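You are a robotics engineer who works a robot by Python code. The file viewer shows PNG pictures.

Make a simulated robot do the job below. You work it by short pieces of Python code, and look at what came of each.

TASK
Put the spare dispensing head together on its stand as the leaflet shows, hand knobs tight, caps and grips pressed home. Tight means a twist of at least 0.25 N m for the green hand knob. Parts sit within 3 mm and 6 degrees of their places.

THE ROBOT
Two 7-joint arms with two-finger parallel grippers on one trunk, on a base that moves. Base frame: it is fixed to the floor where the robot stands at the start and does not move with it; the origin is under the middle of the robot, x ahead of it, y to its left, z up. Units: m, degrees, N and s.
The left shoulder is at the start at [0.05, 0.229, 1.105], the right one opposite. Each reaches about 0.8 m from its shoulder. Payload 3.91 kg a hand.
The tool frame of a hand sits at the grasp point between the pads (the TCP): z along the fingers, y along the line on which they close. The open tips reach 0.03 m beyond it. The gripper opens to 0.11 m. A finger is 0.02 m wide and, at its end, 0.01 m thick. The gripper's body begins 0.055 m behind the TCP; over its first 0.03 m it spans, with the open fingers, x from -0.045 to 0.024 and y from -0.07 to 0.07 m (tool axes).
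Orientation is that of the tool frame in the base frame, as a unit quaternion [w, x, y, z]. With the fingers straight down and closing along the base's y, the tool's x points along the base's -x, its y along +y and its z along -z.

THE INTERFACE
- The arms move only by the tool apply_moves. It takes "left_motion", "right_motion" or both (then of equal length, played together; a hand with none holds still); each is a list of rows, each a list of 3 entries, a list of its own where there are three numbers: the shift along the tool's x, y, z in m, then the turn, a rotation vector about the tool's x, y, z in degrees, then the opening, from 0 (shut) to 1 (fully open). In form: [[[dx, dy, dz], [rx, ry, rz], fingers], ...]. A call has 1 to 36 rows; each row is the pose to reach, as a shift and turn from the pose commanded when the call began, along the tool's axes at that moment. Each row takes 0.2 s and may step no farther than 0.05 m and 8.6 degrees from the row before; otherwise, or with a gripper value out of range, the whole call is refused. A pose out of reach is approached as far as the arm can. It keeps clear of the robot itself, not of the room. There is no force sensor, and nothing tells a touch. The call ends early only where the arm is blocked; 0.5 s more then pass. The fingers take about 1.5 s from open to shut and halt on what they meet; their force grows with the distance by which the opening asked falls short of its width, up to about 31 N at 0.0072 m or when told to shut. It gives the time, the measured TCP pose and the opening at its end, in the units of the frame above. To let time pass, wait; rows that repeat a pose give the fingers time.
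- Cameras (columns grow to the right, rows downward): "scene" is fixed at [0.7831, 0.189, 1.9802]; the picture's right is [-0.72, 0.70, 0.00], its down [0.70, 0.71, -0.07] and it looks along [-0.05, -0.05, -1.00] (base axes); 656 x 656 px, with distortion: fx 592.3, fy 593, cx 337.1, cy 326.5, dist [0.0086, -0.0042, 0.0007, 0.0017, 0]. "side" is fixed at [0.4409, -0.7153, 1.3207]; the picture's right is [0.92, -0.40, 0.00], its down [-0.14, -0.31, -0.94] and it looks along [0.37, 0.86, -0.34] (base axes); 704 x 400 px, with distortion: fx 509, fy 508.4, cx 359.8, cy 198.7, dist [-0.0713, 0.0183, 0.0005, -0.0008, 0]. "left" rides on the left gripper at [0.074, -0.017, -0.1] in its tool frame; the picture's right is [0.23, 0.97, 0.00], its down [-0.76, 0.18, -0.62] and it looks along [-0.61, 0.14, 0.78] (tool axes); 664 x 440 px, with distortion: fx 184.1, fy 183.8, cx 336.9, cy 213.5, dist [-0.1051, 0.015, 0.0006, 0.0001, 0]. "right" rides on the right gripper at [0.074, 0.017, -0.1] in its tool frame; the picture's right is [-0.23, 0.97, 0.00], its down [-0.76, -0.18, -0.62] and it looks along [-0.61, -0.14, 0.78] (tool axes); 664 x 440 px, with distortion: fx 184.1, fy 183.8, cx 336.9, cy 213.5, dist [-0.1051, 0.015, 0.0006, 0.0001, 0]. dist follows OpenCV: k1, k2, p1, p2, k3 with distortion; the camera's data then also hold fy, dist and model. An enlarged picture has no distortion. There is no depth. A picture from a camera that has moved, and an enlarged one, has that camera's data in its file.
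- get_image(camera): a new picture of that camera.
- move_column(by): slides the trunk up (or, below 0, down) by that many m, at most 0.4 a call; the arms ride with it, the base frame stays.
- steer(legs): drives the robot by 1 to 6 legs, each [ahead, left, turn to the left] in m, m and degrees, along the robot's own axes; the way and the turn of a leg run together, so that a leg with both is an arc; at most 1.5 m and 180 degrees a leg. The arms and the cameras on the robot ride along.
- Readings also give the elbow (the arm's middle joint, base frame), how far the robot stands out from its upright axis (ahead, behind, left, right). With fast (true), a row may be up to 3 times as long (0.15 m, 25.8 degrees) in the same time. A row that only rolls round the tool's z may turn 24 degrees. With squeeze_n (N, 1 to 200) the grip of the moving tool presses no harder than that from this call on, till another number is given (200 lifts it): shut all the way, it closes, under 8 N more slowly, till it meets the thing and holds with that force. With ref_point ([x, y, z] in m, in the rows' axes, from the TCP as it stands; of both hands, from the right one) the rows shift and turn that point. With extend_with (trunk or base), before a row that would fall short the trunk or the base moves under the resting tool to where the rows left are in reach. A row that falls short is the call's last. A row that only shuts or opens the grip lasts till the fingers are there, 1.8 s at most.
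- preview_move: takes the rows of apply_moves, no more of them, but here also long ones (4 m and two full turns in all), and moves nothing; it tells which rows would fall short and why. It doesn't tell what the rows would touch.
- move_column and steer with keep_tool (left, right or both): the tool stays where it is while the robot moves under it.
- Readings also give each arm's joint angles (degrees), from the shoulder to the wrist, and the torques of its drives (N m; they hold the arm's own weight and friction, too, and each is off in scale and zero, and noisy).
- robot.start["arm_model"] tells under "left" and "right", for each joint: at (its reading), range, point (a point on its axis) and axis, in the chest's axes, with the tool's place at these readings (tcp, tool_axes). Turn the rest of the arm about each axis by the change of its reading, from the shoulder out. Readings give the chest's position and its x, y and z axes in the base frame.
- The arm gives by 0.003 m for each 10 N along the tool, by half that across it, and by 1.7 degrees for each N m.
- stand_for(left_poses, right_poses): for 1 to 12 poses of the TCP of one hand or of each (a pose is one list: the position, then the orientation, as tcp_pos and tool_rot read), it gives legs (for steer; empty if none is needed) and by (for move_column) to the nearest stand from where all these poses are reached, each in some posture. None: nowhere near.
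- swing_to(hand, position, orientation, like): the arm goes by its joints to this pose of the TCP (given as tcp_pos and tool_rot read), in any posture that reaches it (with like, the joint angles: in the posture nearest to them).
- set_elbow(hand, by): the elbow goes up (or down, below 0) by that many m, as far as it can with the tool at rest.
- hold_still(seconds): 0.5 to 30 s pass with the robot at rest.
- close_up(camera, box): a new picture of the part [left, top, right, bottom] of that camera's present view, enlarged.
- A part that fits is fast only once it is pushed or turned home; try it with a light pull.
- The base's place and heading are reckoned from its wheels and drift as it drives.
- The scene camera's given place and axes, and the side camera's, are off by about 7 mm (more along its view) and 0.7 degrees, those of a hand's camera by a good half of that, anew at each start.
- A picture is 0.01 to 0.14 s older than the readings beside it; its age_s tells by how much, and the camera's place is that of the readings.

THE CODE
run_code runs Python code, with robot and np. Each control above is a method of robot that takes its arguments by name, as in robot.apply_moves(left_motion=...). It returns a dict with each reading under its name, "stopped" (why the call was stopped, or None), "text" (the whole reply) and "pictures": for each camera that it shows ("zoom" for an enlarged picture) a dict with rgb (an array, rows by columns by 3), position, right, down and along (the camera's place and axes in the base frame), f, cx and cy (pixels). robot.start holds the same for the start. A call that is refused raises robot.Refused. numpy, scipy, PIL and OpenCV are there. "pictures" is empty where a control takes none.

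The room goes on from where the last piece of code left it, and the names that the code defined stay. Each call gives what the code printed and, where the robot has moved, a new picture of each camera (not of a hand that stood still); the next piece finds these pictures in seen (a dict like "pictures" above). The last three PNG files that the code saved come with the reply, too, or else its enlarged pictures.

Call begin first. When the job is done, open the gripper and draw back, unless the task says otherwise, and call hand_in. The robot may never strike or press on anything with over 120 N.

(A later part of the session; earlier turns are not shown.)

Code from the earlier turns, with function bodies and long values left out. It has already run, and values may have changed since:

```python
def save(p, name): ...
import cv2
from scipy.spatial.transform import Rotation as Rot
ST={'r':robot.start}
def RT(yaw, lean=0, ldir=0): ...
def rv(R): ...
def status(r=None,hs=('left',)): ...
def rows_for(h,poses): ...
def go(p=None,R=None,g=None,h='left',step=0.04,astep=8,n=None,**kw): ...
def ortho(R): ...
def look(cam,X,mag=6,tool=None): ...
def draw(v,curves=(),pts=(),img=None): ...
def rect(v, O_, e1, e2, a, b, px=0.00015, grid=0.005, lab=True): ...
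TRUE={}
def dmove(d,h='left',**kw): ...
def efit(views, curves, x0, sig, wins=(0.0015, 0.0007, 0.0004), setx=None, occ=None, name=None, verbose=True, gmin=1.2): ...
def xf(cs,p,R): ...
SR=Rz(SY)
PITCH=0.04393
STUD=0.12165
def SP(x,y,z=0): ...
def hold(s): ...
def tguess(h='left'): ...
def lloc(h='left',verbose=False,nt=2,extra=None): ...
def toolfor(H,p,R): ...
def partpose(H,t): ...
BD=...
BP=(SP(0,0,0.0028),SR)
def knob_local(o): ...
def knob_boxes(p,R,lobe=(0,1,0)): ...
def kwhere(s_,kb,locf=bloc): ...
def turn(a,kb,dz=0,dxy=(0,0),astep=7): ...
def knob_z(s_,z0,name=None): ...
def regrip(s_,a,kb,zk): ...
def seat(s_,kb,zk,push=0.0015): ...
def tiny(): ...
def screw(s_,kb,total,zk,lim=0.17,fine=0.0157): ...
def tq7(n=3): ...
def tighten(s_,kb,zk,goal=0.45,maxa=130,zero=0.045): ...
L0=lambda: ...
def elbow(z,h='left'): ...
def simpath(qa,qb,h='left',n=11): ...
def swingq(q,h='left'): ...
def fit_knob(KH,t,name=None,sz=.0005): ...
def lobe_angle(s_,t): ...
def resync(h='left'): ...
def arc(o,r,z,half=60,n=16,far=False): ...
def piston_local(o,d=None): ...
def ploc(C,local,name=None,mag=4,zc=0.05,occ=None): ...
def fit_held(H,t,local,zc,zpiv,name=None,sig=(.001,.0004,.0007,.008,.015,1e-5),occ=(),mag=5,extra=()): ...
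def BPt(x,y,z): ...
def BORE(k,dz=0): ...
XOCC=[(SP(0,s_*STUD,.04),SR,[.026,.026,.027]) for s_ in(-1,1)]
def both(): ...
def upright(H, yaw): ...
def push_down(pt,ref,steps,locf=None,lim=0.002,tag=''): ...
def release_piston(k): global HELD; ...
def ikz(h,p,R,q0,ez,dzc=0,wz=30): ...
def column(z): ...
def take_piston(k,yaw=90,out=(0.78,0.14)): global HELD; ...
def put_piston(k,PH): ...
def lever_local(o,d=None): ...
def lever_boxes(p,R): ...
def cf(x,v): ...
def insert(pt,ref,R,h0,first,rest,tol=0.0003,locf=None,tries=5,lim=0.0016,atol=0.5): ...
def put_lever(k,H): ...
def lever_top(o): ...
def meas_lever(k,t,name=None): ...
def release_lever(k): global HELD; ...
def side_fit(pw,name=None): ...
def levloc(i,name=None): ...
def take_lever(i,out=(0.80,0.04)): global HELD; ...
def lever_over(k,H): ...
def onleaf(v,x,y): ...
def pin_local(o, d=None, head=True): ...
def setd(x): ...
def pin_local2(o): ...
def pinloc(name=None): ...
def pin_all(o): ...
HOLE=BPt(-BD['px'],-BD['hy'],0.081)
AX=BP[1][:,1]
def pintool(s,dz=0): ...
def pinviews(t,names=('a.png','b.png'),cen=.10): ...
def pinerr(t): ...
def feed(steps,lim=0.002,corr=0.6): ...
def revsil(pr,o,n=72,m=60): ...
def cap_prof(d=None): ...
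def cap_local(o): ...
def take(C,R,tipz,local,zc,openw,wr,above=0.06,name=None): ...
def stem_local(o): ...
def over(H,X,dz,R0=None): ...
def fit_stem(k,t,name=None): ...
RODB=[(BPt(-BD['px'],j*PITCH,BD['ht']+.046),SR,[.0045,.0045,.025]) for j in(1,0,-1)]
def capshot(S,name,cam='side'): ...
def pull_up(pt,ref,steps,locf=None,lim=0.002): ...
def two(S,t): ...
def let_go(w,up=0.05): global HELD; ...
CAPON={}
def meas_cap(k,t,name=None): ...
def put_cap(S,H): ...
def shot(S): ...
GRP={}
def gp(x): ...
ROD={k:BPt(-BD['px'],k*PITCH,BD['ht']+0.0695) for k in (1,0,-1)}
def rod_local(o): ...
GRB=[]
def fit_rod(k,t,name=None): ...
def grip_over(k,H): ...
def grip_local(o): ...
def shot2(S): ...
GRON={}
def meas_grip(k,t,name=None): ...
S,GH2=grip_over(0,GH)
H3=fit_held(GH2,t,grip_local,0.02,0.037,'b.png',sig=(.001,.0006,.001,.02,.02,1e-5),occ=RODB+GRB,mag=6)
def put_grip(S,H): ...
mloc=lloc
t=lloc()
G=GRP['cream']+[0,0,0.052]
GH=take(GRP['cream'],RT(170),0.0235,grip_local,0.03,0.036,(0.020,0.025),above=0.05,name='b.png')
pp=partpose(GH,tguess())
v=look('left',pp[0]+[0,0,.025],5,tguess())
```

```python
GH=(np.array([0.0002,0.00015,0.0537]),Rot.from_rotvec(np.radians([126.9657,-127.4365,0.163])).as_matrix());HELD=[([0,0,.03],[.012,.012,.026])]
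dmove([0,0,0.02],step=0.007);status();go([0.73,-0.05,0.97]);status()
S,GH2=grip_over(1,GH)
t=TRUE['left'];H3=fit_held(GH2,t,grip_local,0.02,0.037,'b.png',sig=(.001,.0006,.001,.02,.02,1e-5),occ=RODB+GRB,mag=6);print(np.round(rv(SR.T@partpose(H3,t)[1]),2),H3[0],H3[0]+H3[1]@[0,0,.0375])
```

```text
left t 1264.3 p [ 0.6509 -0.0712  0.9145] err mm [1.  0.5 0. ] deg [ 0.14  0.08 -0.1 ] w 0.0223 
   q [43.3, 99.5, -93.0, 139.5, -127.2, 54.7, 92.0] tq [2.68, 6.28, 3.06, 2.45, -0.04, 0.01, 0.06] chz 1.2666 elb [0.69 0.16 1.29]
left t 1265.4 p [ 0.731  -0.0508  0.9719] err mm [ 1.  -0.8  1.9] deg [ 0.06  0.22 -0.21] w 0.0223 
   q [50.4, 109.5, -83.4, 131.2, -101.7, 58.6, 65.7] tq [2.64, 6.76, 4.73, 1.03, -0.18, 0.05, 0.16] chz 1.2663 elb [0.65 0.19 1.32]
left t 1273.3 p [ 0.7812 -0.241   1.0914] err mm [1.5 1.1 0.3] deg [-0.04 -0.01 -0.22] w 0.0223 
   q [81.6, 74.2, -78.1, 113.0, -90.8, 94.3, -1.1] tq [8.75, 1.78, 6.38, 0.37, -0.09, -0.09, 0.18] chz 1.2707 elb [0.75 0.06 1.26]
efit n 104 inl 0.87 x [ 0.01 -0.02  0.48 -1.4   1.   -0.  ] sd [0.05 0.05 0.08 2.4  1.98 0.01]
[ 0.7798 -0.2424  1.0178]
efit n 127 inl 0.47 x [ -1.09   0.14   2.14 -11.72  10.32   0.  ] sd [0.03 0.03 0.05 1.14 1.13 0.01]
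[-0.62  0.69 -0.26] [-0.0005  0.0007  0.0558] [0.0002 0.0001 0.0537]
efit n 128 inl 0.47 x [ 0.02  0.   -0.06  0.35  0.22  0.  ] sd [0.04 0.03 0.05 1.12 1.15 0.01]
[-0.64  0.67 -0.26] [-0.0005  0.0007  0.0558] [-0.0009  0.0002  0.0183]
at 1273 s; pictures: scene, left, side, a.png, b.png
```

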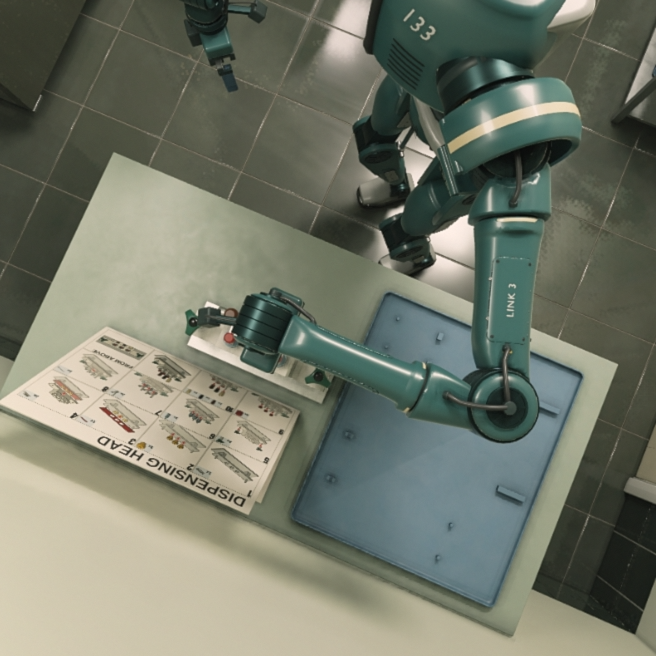

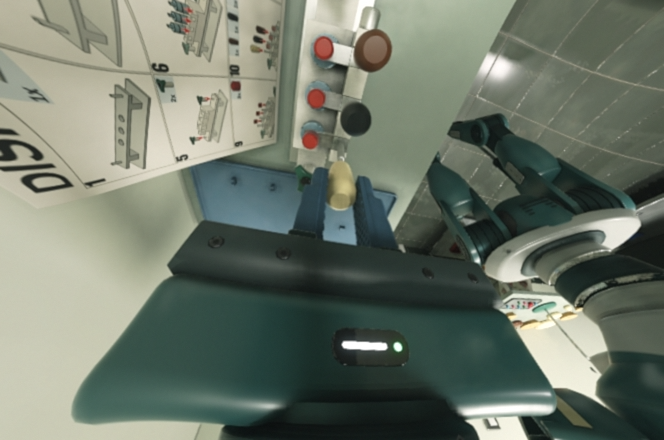

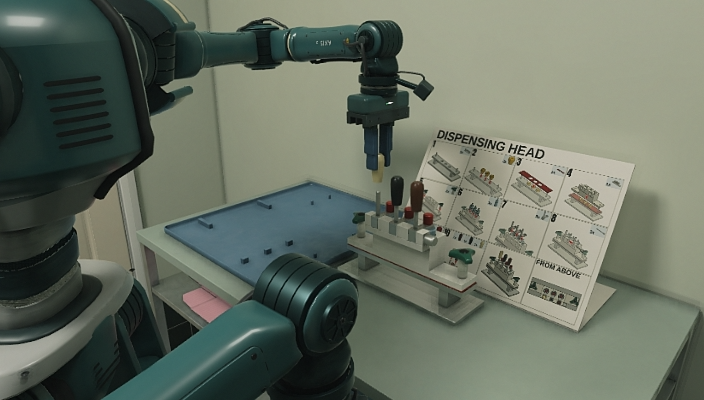

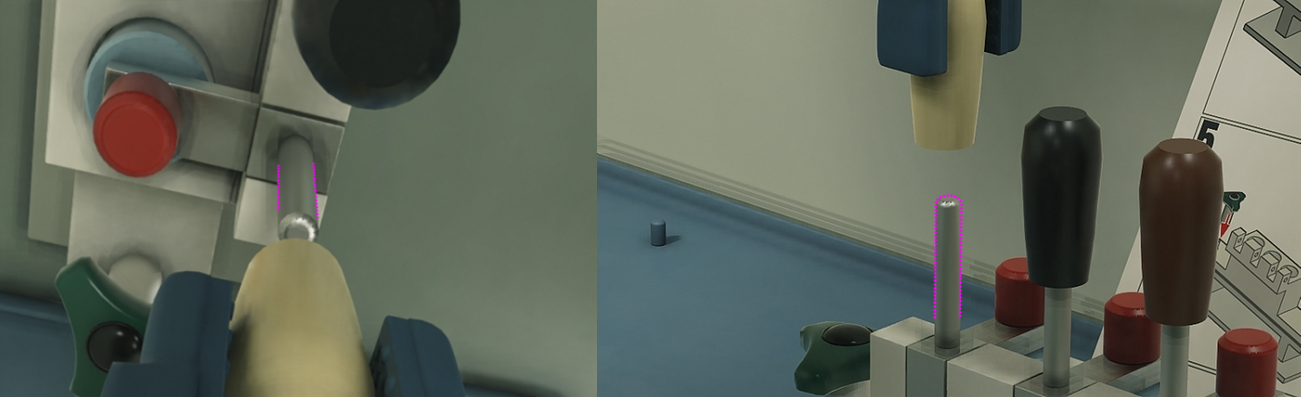

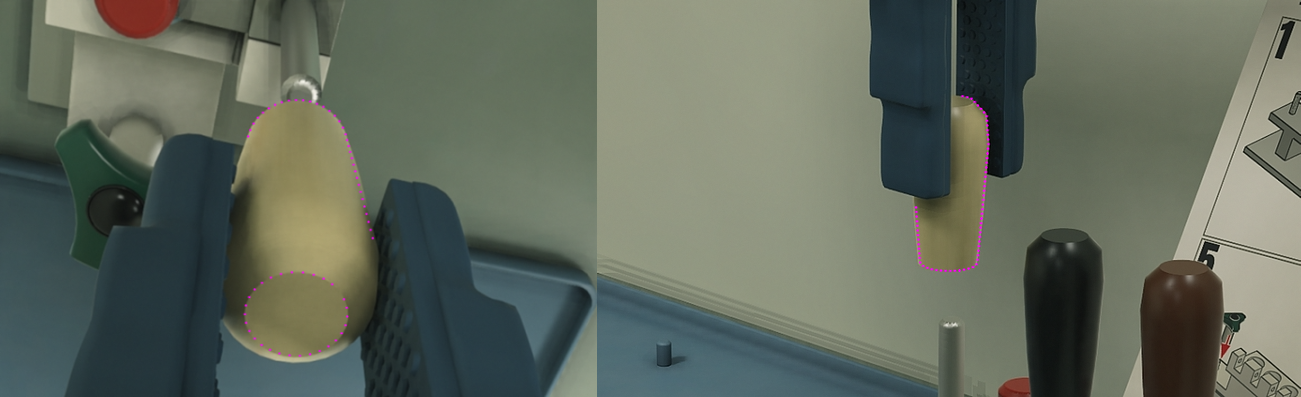

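```python
GH=(H3[0],ortho(H3[1]+GH[1]));ROD[1]=S
put_grip(S,GH)
```

```text
servo 0.70 0.76 0.35 -> left [-0.14  0.32  0.18] [0.17 0.13 0.29]
  at [ 0.16 -0.37  1.83] lag 0.0 tq [8.95, 2.1, 6.12, 0.62, -0.03, -0.16] w 0.0223
  at [ 0.22 -0.13 -0.29] lag -0.1 tq [8.88, 2.05, 6.17, 0.24, -0.13, -0.1] w 0.0223
  at [ 0.25 -0.02 -2.53] lag -0.4 tq [9.12, 1.56, 6.15, 0.24, -0.11, -0.13] w 0.0223
  at [ 0.34 -0.01 -4.02] lag 0.1 tq [8.77, 1.49, 6.18, 0.19, -0.13, -0.13] w 0.0223
  at [ 0.28 -0.03 -4.  ] lag 0.0 tq [8.77, 1.49, 6.18, 0.19, -0.13, -0.13] w 0.0223
  at [ 0.87  0.34 -9.08] lag -1.1 tq [9.47, 1.54, 6.13, 0.69, -0.12, 0.07] w 0.0223
  at [  0.85  -0.82 -12.08] lag -0.1 tq [8.97, 1.56, 6.27, 0.17, -0.13, -0.12] w 0.0223
  at [  0.79  -0.85 -14.05] lag -0.0 tq [9.2, 1.86, 6.09, 0.22, -0.07, -0.03] w 0.0223
press
  at [  0.81  -0.83 -14.06] lag 0.0 tq [9.2, 1.86, 6.09, 0.22, -0.07, -0.03] w 0.0223
  at [  0.5   -0.44 -13.64] lag 2.4 tq [7.63, 1.6, 4.59, -0.34, -0.23, -0.06] w 0.0223
  at [  0.53  -0.45 -13.64] lag 4.4 tq [5.41, 1.41, 3.15, -0.69, -0.52, -0.36] w 0.0223
  at [  0.53  -0.6  -13.71] lag 6.4 tq [3.51, 1.13, 1.27, -0.58, -0.58, -0.58] w 0.0223
  at [  0.53  -0.73 -13.69] lag 7.4 tq [4.17, 1.52, 1.4, -0.28, -0.41, -0.5] w 0.0223
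 resisting
pull
 at [  0.73  -0.83 -13.62] true-cmd 3.1 tq [6.66, 1.92, 3.64, -0.08, -0.35, -0.21] w 0.0223
 at [  0.78  -0.93 -13.65] true-cmd 0.1 tq [8.57, 1.29, 5.26, 0.38, -0.14, -0.01] w 0.0223
 at [  0.83  -0.92 -13.57] true-cmd -1.3 tq [9.78, 2.02, 6.57, 0.62, 0.07, 0.1] w 0.0223
 at [  0.64  -0.74 -13.11] true-cmd -1.8 tq [10.06, 1.46, 6.73, 0.04, -0.02, 0.05] w 0.0223
 at [  1.6   -0.5  -12.66] true-cmd -2.4 tq [10.1, 2.19, 7.43, 0.41, -0.25, 0.05] w 0.0223
 at [  1.25  -0.54 -12.48] true-cmd -3.2 tq [11.54, 2.55, 8.02, 0.33, -0.09, 0.13] w 0.0223
at 1284 s; pictures: scene, left, side, a.png
```

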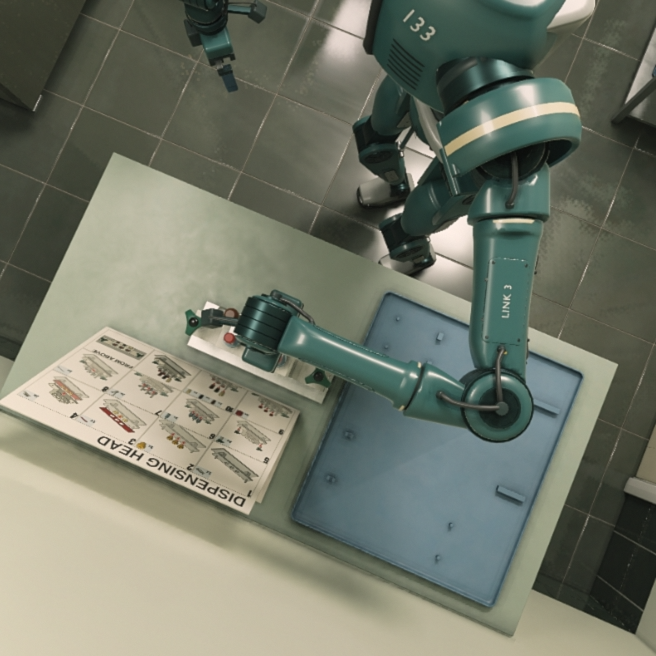

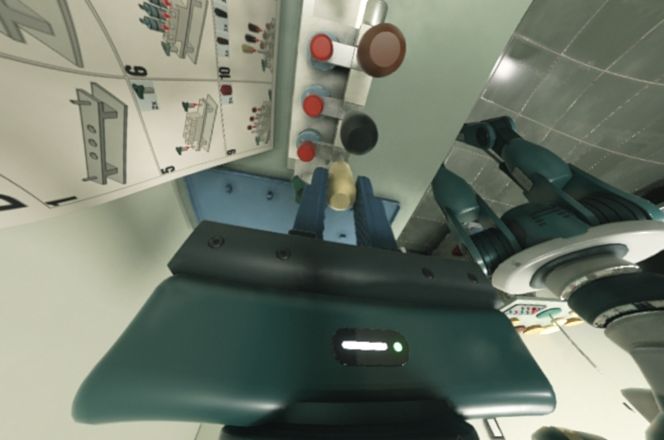

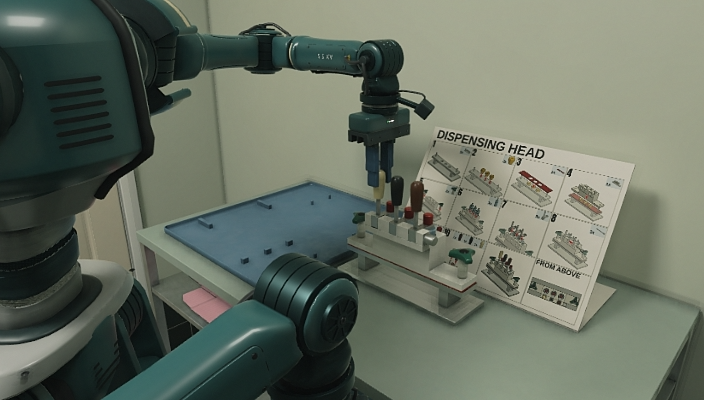

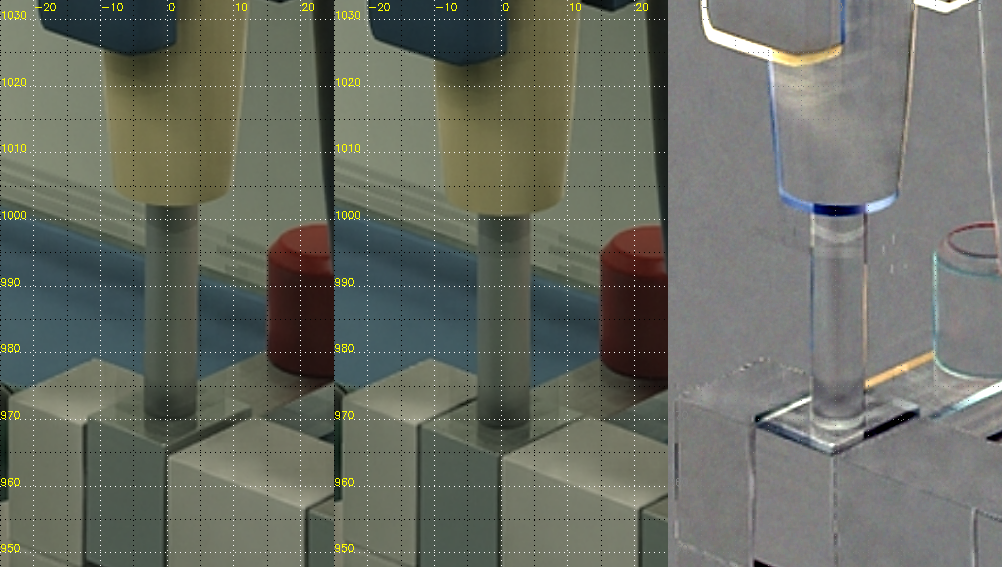

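```python
t=pull_up(GH[0],S,[-.002,-.002,-.002,.0012]);let_go(0.034,0.07);status();t=lloc()
meas_grip(1,t);GRB.append((GRON[1]+[0,0,.025],SR,[.0115,.0115,.026]))
go([0.80,-0.04,1.14],RT(90))
v=look('scene',BORE(0,0.02)+[-.015,0,0],3.6);save(rect(v,BORE(0,0.01),-AX,BP[1][:,0],(-0.16,0.16),(-0.065,0.045),0.00027,0.01),'a.png')
v=look('side',BORE(0,-0.005),2.3);save(cv2.resize(v.img,None,fx=1.6,fy=1.6,interpolation=cv2.INTER_CUBIC),'b.png')
a=robot.close_up(camera='side',box=[478,245,598,313])['pictures']['zoom']['rgb'];save(cv2.resize(a,None,fx=1.6,fy=1.6,interpolation=cv2.INTER_CUBIC),'c.png')
```

```text
at [  1.45  -0.56 -12.7 ] true-cmd -1.4 tq [9.79, 1.55, 6.98, -0.17, -0.25, -0.18] w 0.0223
 at [  1.07  -0.6  -13.53] true-cmd -0.3 tq [9.14, 2.17, 5.44, 0.25, -0.02, 0.18] w 0.0223
 at [  0.84  -0.49 -13.65] true-cmd 1.6 tq [6.44, 2.3, 4.23, 0.58, -0.04, -0.04] w 0.0223
 at [  0.89  -0.53 -13.62] true-cmd 0.4 tq [8.44, 1.42, 4.87, 0.1, 0.12, 0.08] w 0.0223
left t 1289.2 p [ 0.7811 -0.2425  1.1307] err mm [1.5 1.6 1.1] deg [-0.08 -0.06 -0.29] w 0.0339 
   q [84.0, 72.9, -73.8, 112.4, -88.3, 100.6, -0.3] tq [9.78, 0.76, 6.3, -0.3, -0.01, 0.04, 0.08] chz 1.2703 elb [0.76 0.05 1.26]
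efit n 180 inl 0.49 x [ 0.48  0.07  0.53 -6.31  6.22 -0.  ] sd [0.05 0.03 0.04 1.01 1.2  0.01]
grip 1 [ 0.36 -0.05 56.11] [-0.36  0.36 -0.  ]
at 1291 s; pictures: scene, left, side, a.png, b.png, c.png
```

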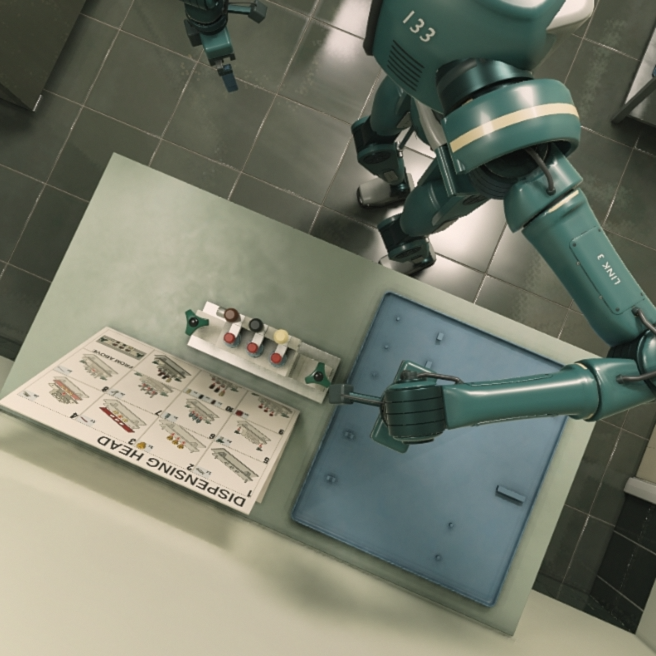

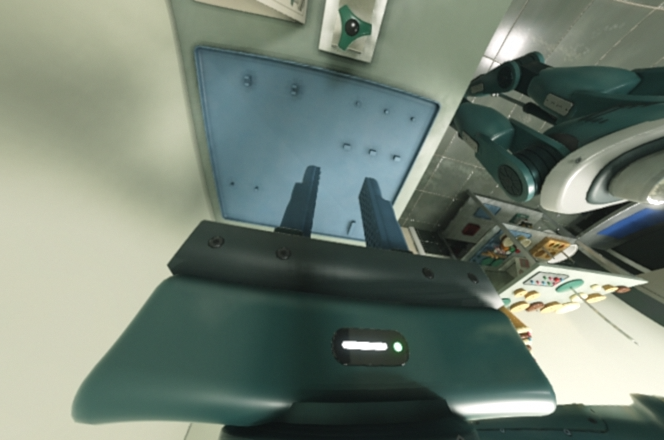

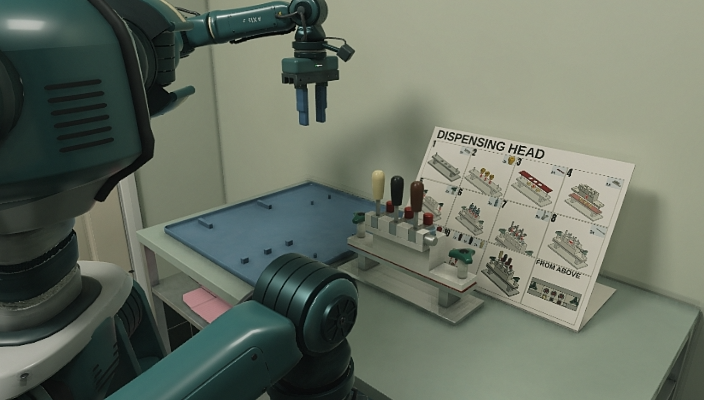

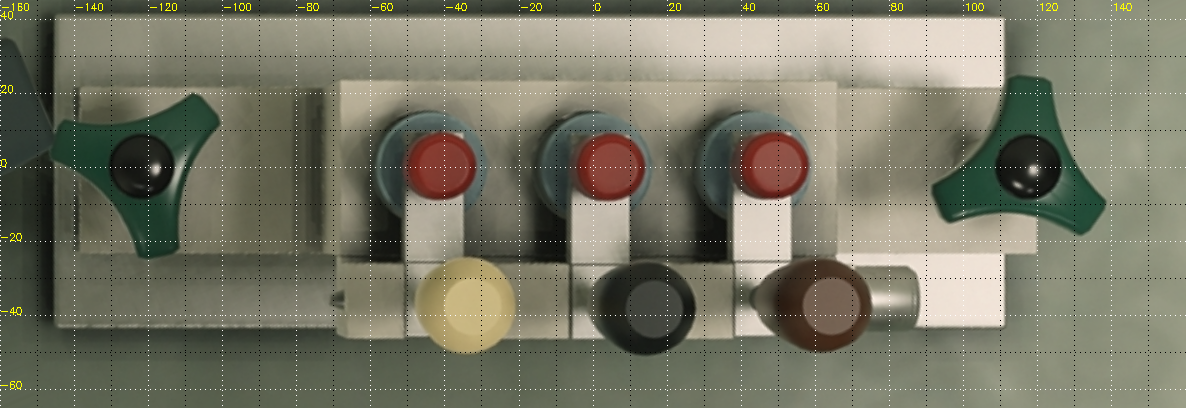

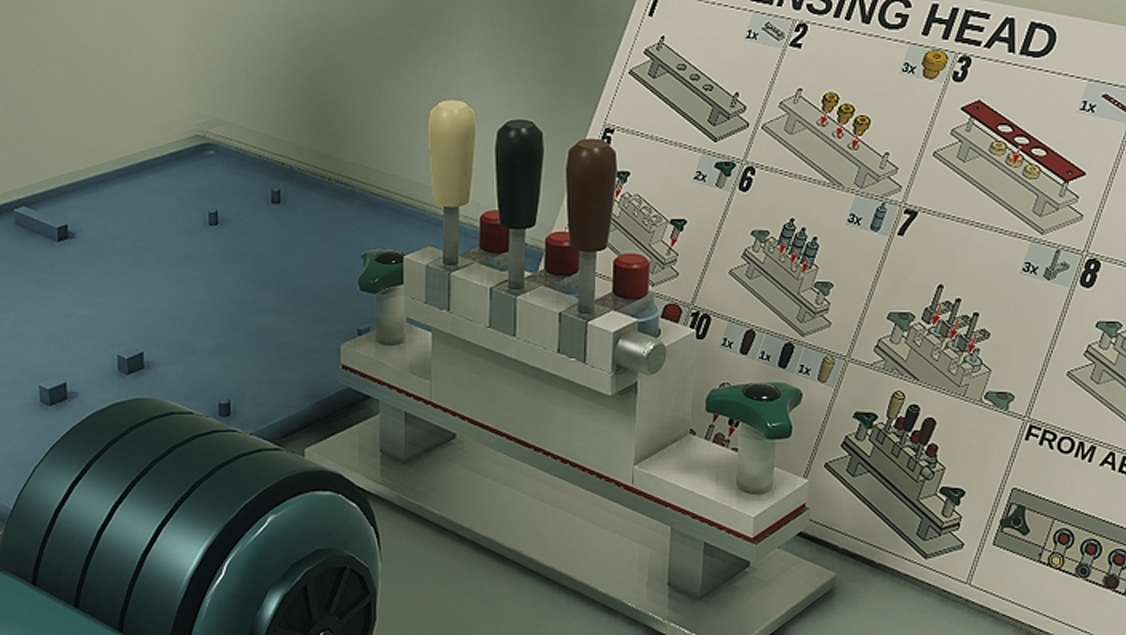

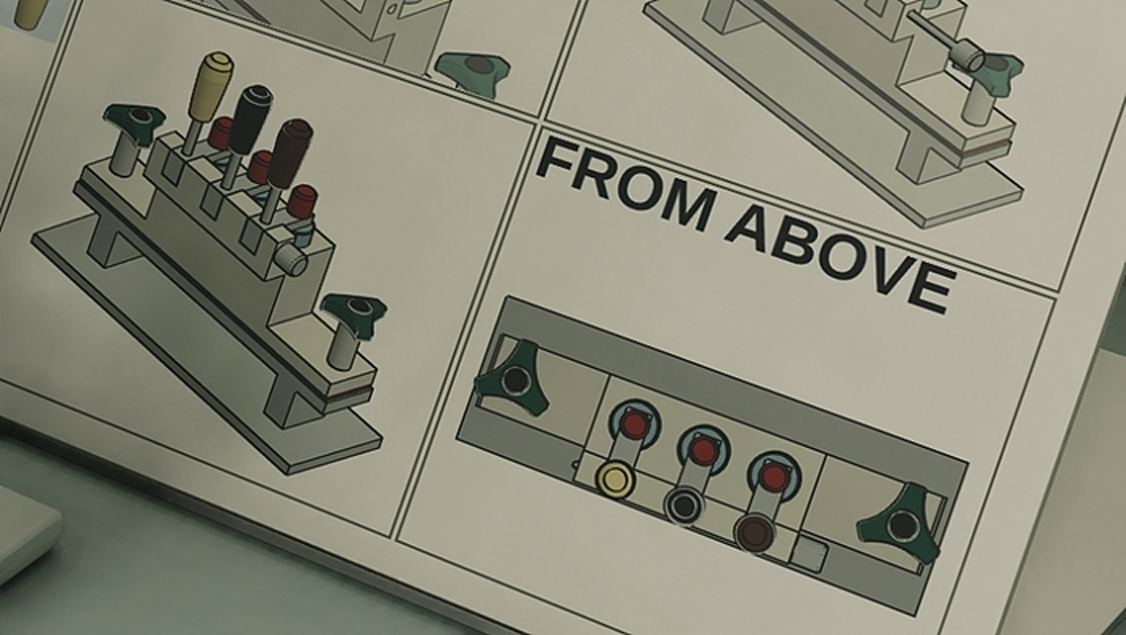

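```python
go([0.78,0.06,1.14],RT(120),g=1.0);hold(2);status()
for k in (1,0,-1):
    C=CAPON[k];vs=[look('scene',C+[0,0,.009]),look('side',C+[0,0,.009])];L={id(v):cap_local(v.pose()[0]-C) for v in vs}
    x=efit(vs,lambda x,v:[l+C+x for l in L[id(v)]],np.zeros(3),[.001]*3,wins=(.001,.0005,.0004),occ=lambda x,v:RODB+GRB,verbose=False);print('cap',k,np.round((C+x-BORE(k,0))@SR*1e3,2),round(ST['efit']['inl'],2))
    print('grip',k,np.round((GRON[k]-BPt(-BD['px'],k*PITCH,BD['ht']))@SR*1e3,2))
for s_ in (1,-1):
    C=SP(0,s_*STUD,0.0147+0.0502);v=look('scene',C);a=np.radians(np.arange(0,360,1.));X=C+np.stack([np.c_[r*np.cos(a),np.sin(a)*r,0*a] for r in(.018,.020,.022)]);c=v.sample(X)
    g=((c[...,1]>c[...,0]*1.35)&(c[...,1]>c[...,2]*1.08)).sum(0);z=(g*np.exp(3j*a)).sum();print('knob',s_,'lobes',np.degrees(np.angle(z))/3%120)
v=look('side',HOLE+AX*0.04+[0.01,0,.005],4.5);save(cv2.resize(v.img,None,fx=1.5,fy=1.5,interpolation=cv2.INTER_CUBIC),'a.png')
v=look('side',SP(0,-STUD,0.03),6);save(v.img,'b.png');print(ST['r']['right_gripper_width'])
```

```text
left t 1294.0 p [0.7798 0.0612 1.1404] err mm [-0.2  1.2  0.4] deg [-0.08 -0.09 -0.42] w 0.1102 
   q [87.1, 127.9, -77.1, 119.7, -83.3, 98.2, -17.6] tq [-1.15, 0.93, 5.85, -0.66, -0.09, -0.04, 0.13] chz 1.2707 elb [0.55 0.25 1.28]
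cap 1 [-0.08 -0.12 20.77] 0.82
grip 1 [ 0.36 -0.05 56.11]
cap 0 [-0.34 -0.68 20.69] 0.8
grip 0 [-0.2  -0.5  56.08]
cap -1 [ 0.05  0.23 20.77] 0.82
grip -1 [ 0.68  0.06 56.16]
knob 1 lobes 72.37692433614359
knob -1 lobes 115.06248733465436
0.1098
at 1294 s; pictures: scene, left, side, a.png, b.png
```

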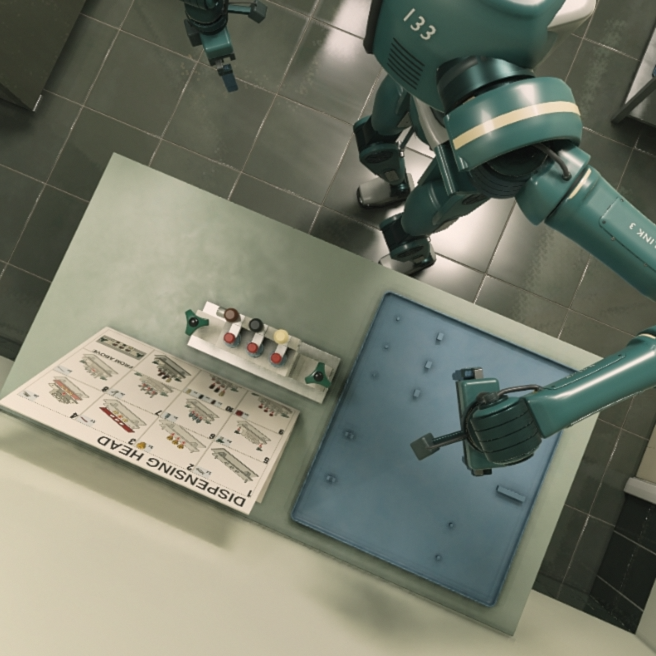

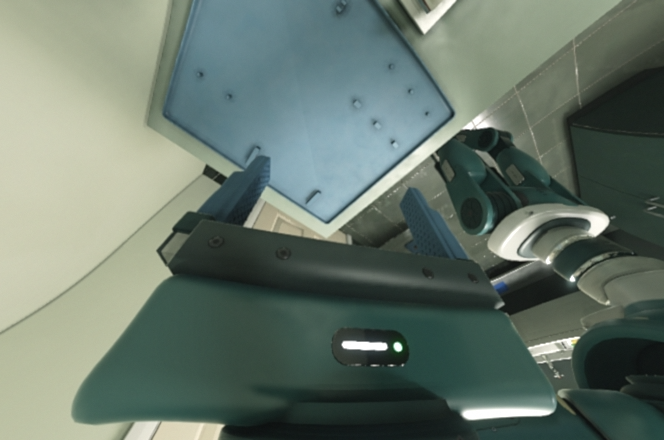

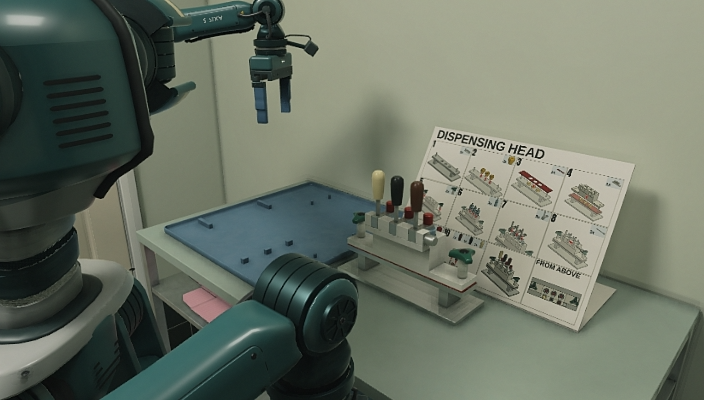

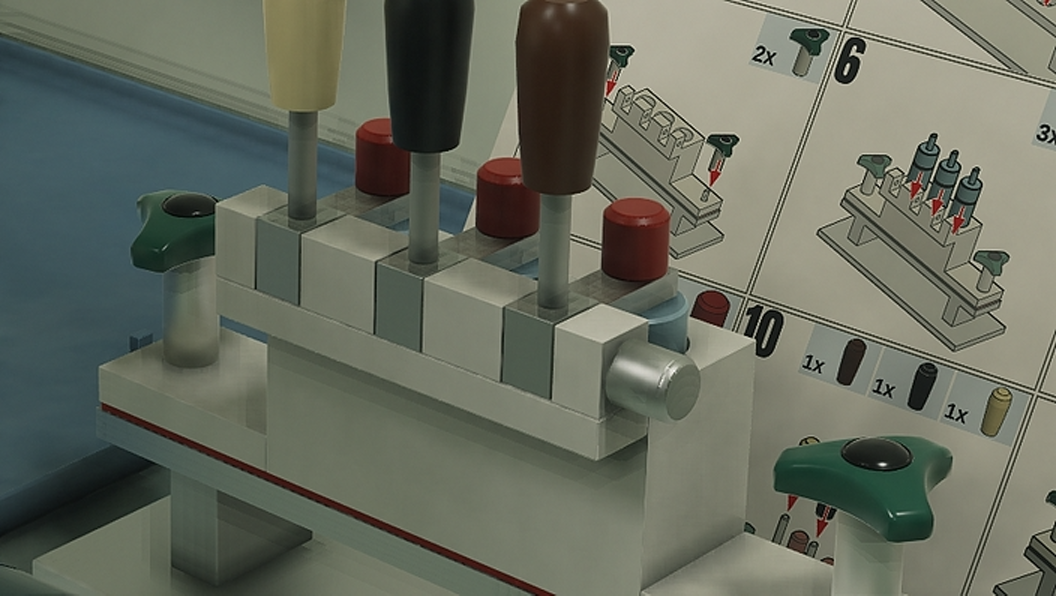

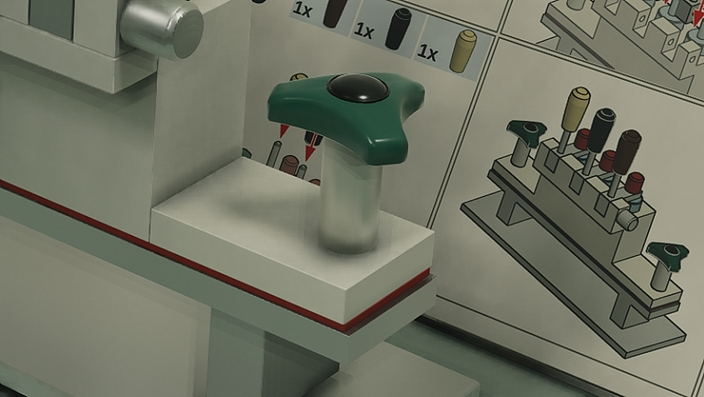

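Request:
hand_in()

```text
Handed in.
```

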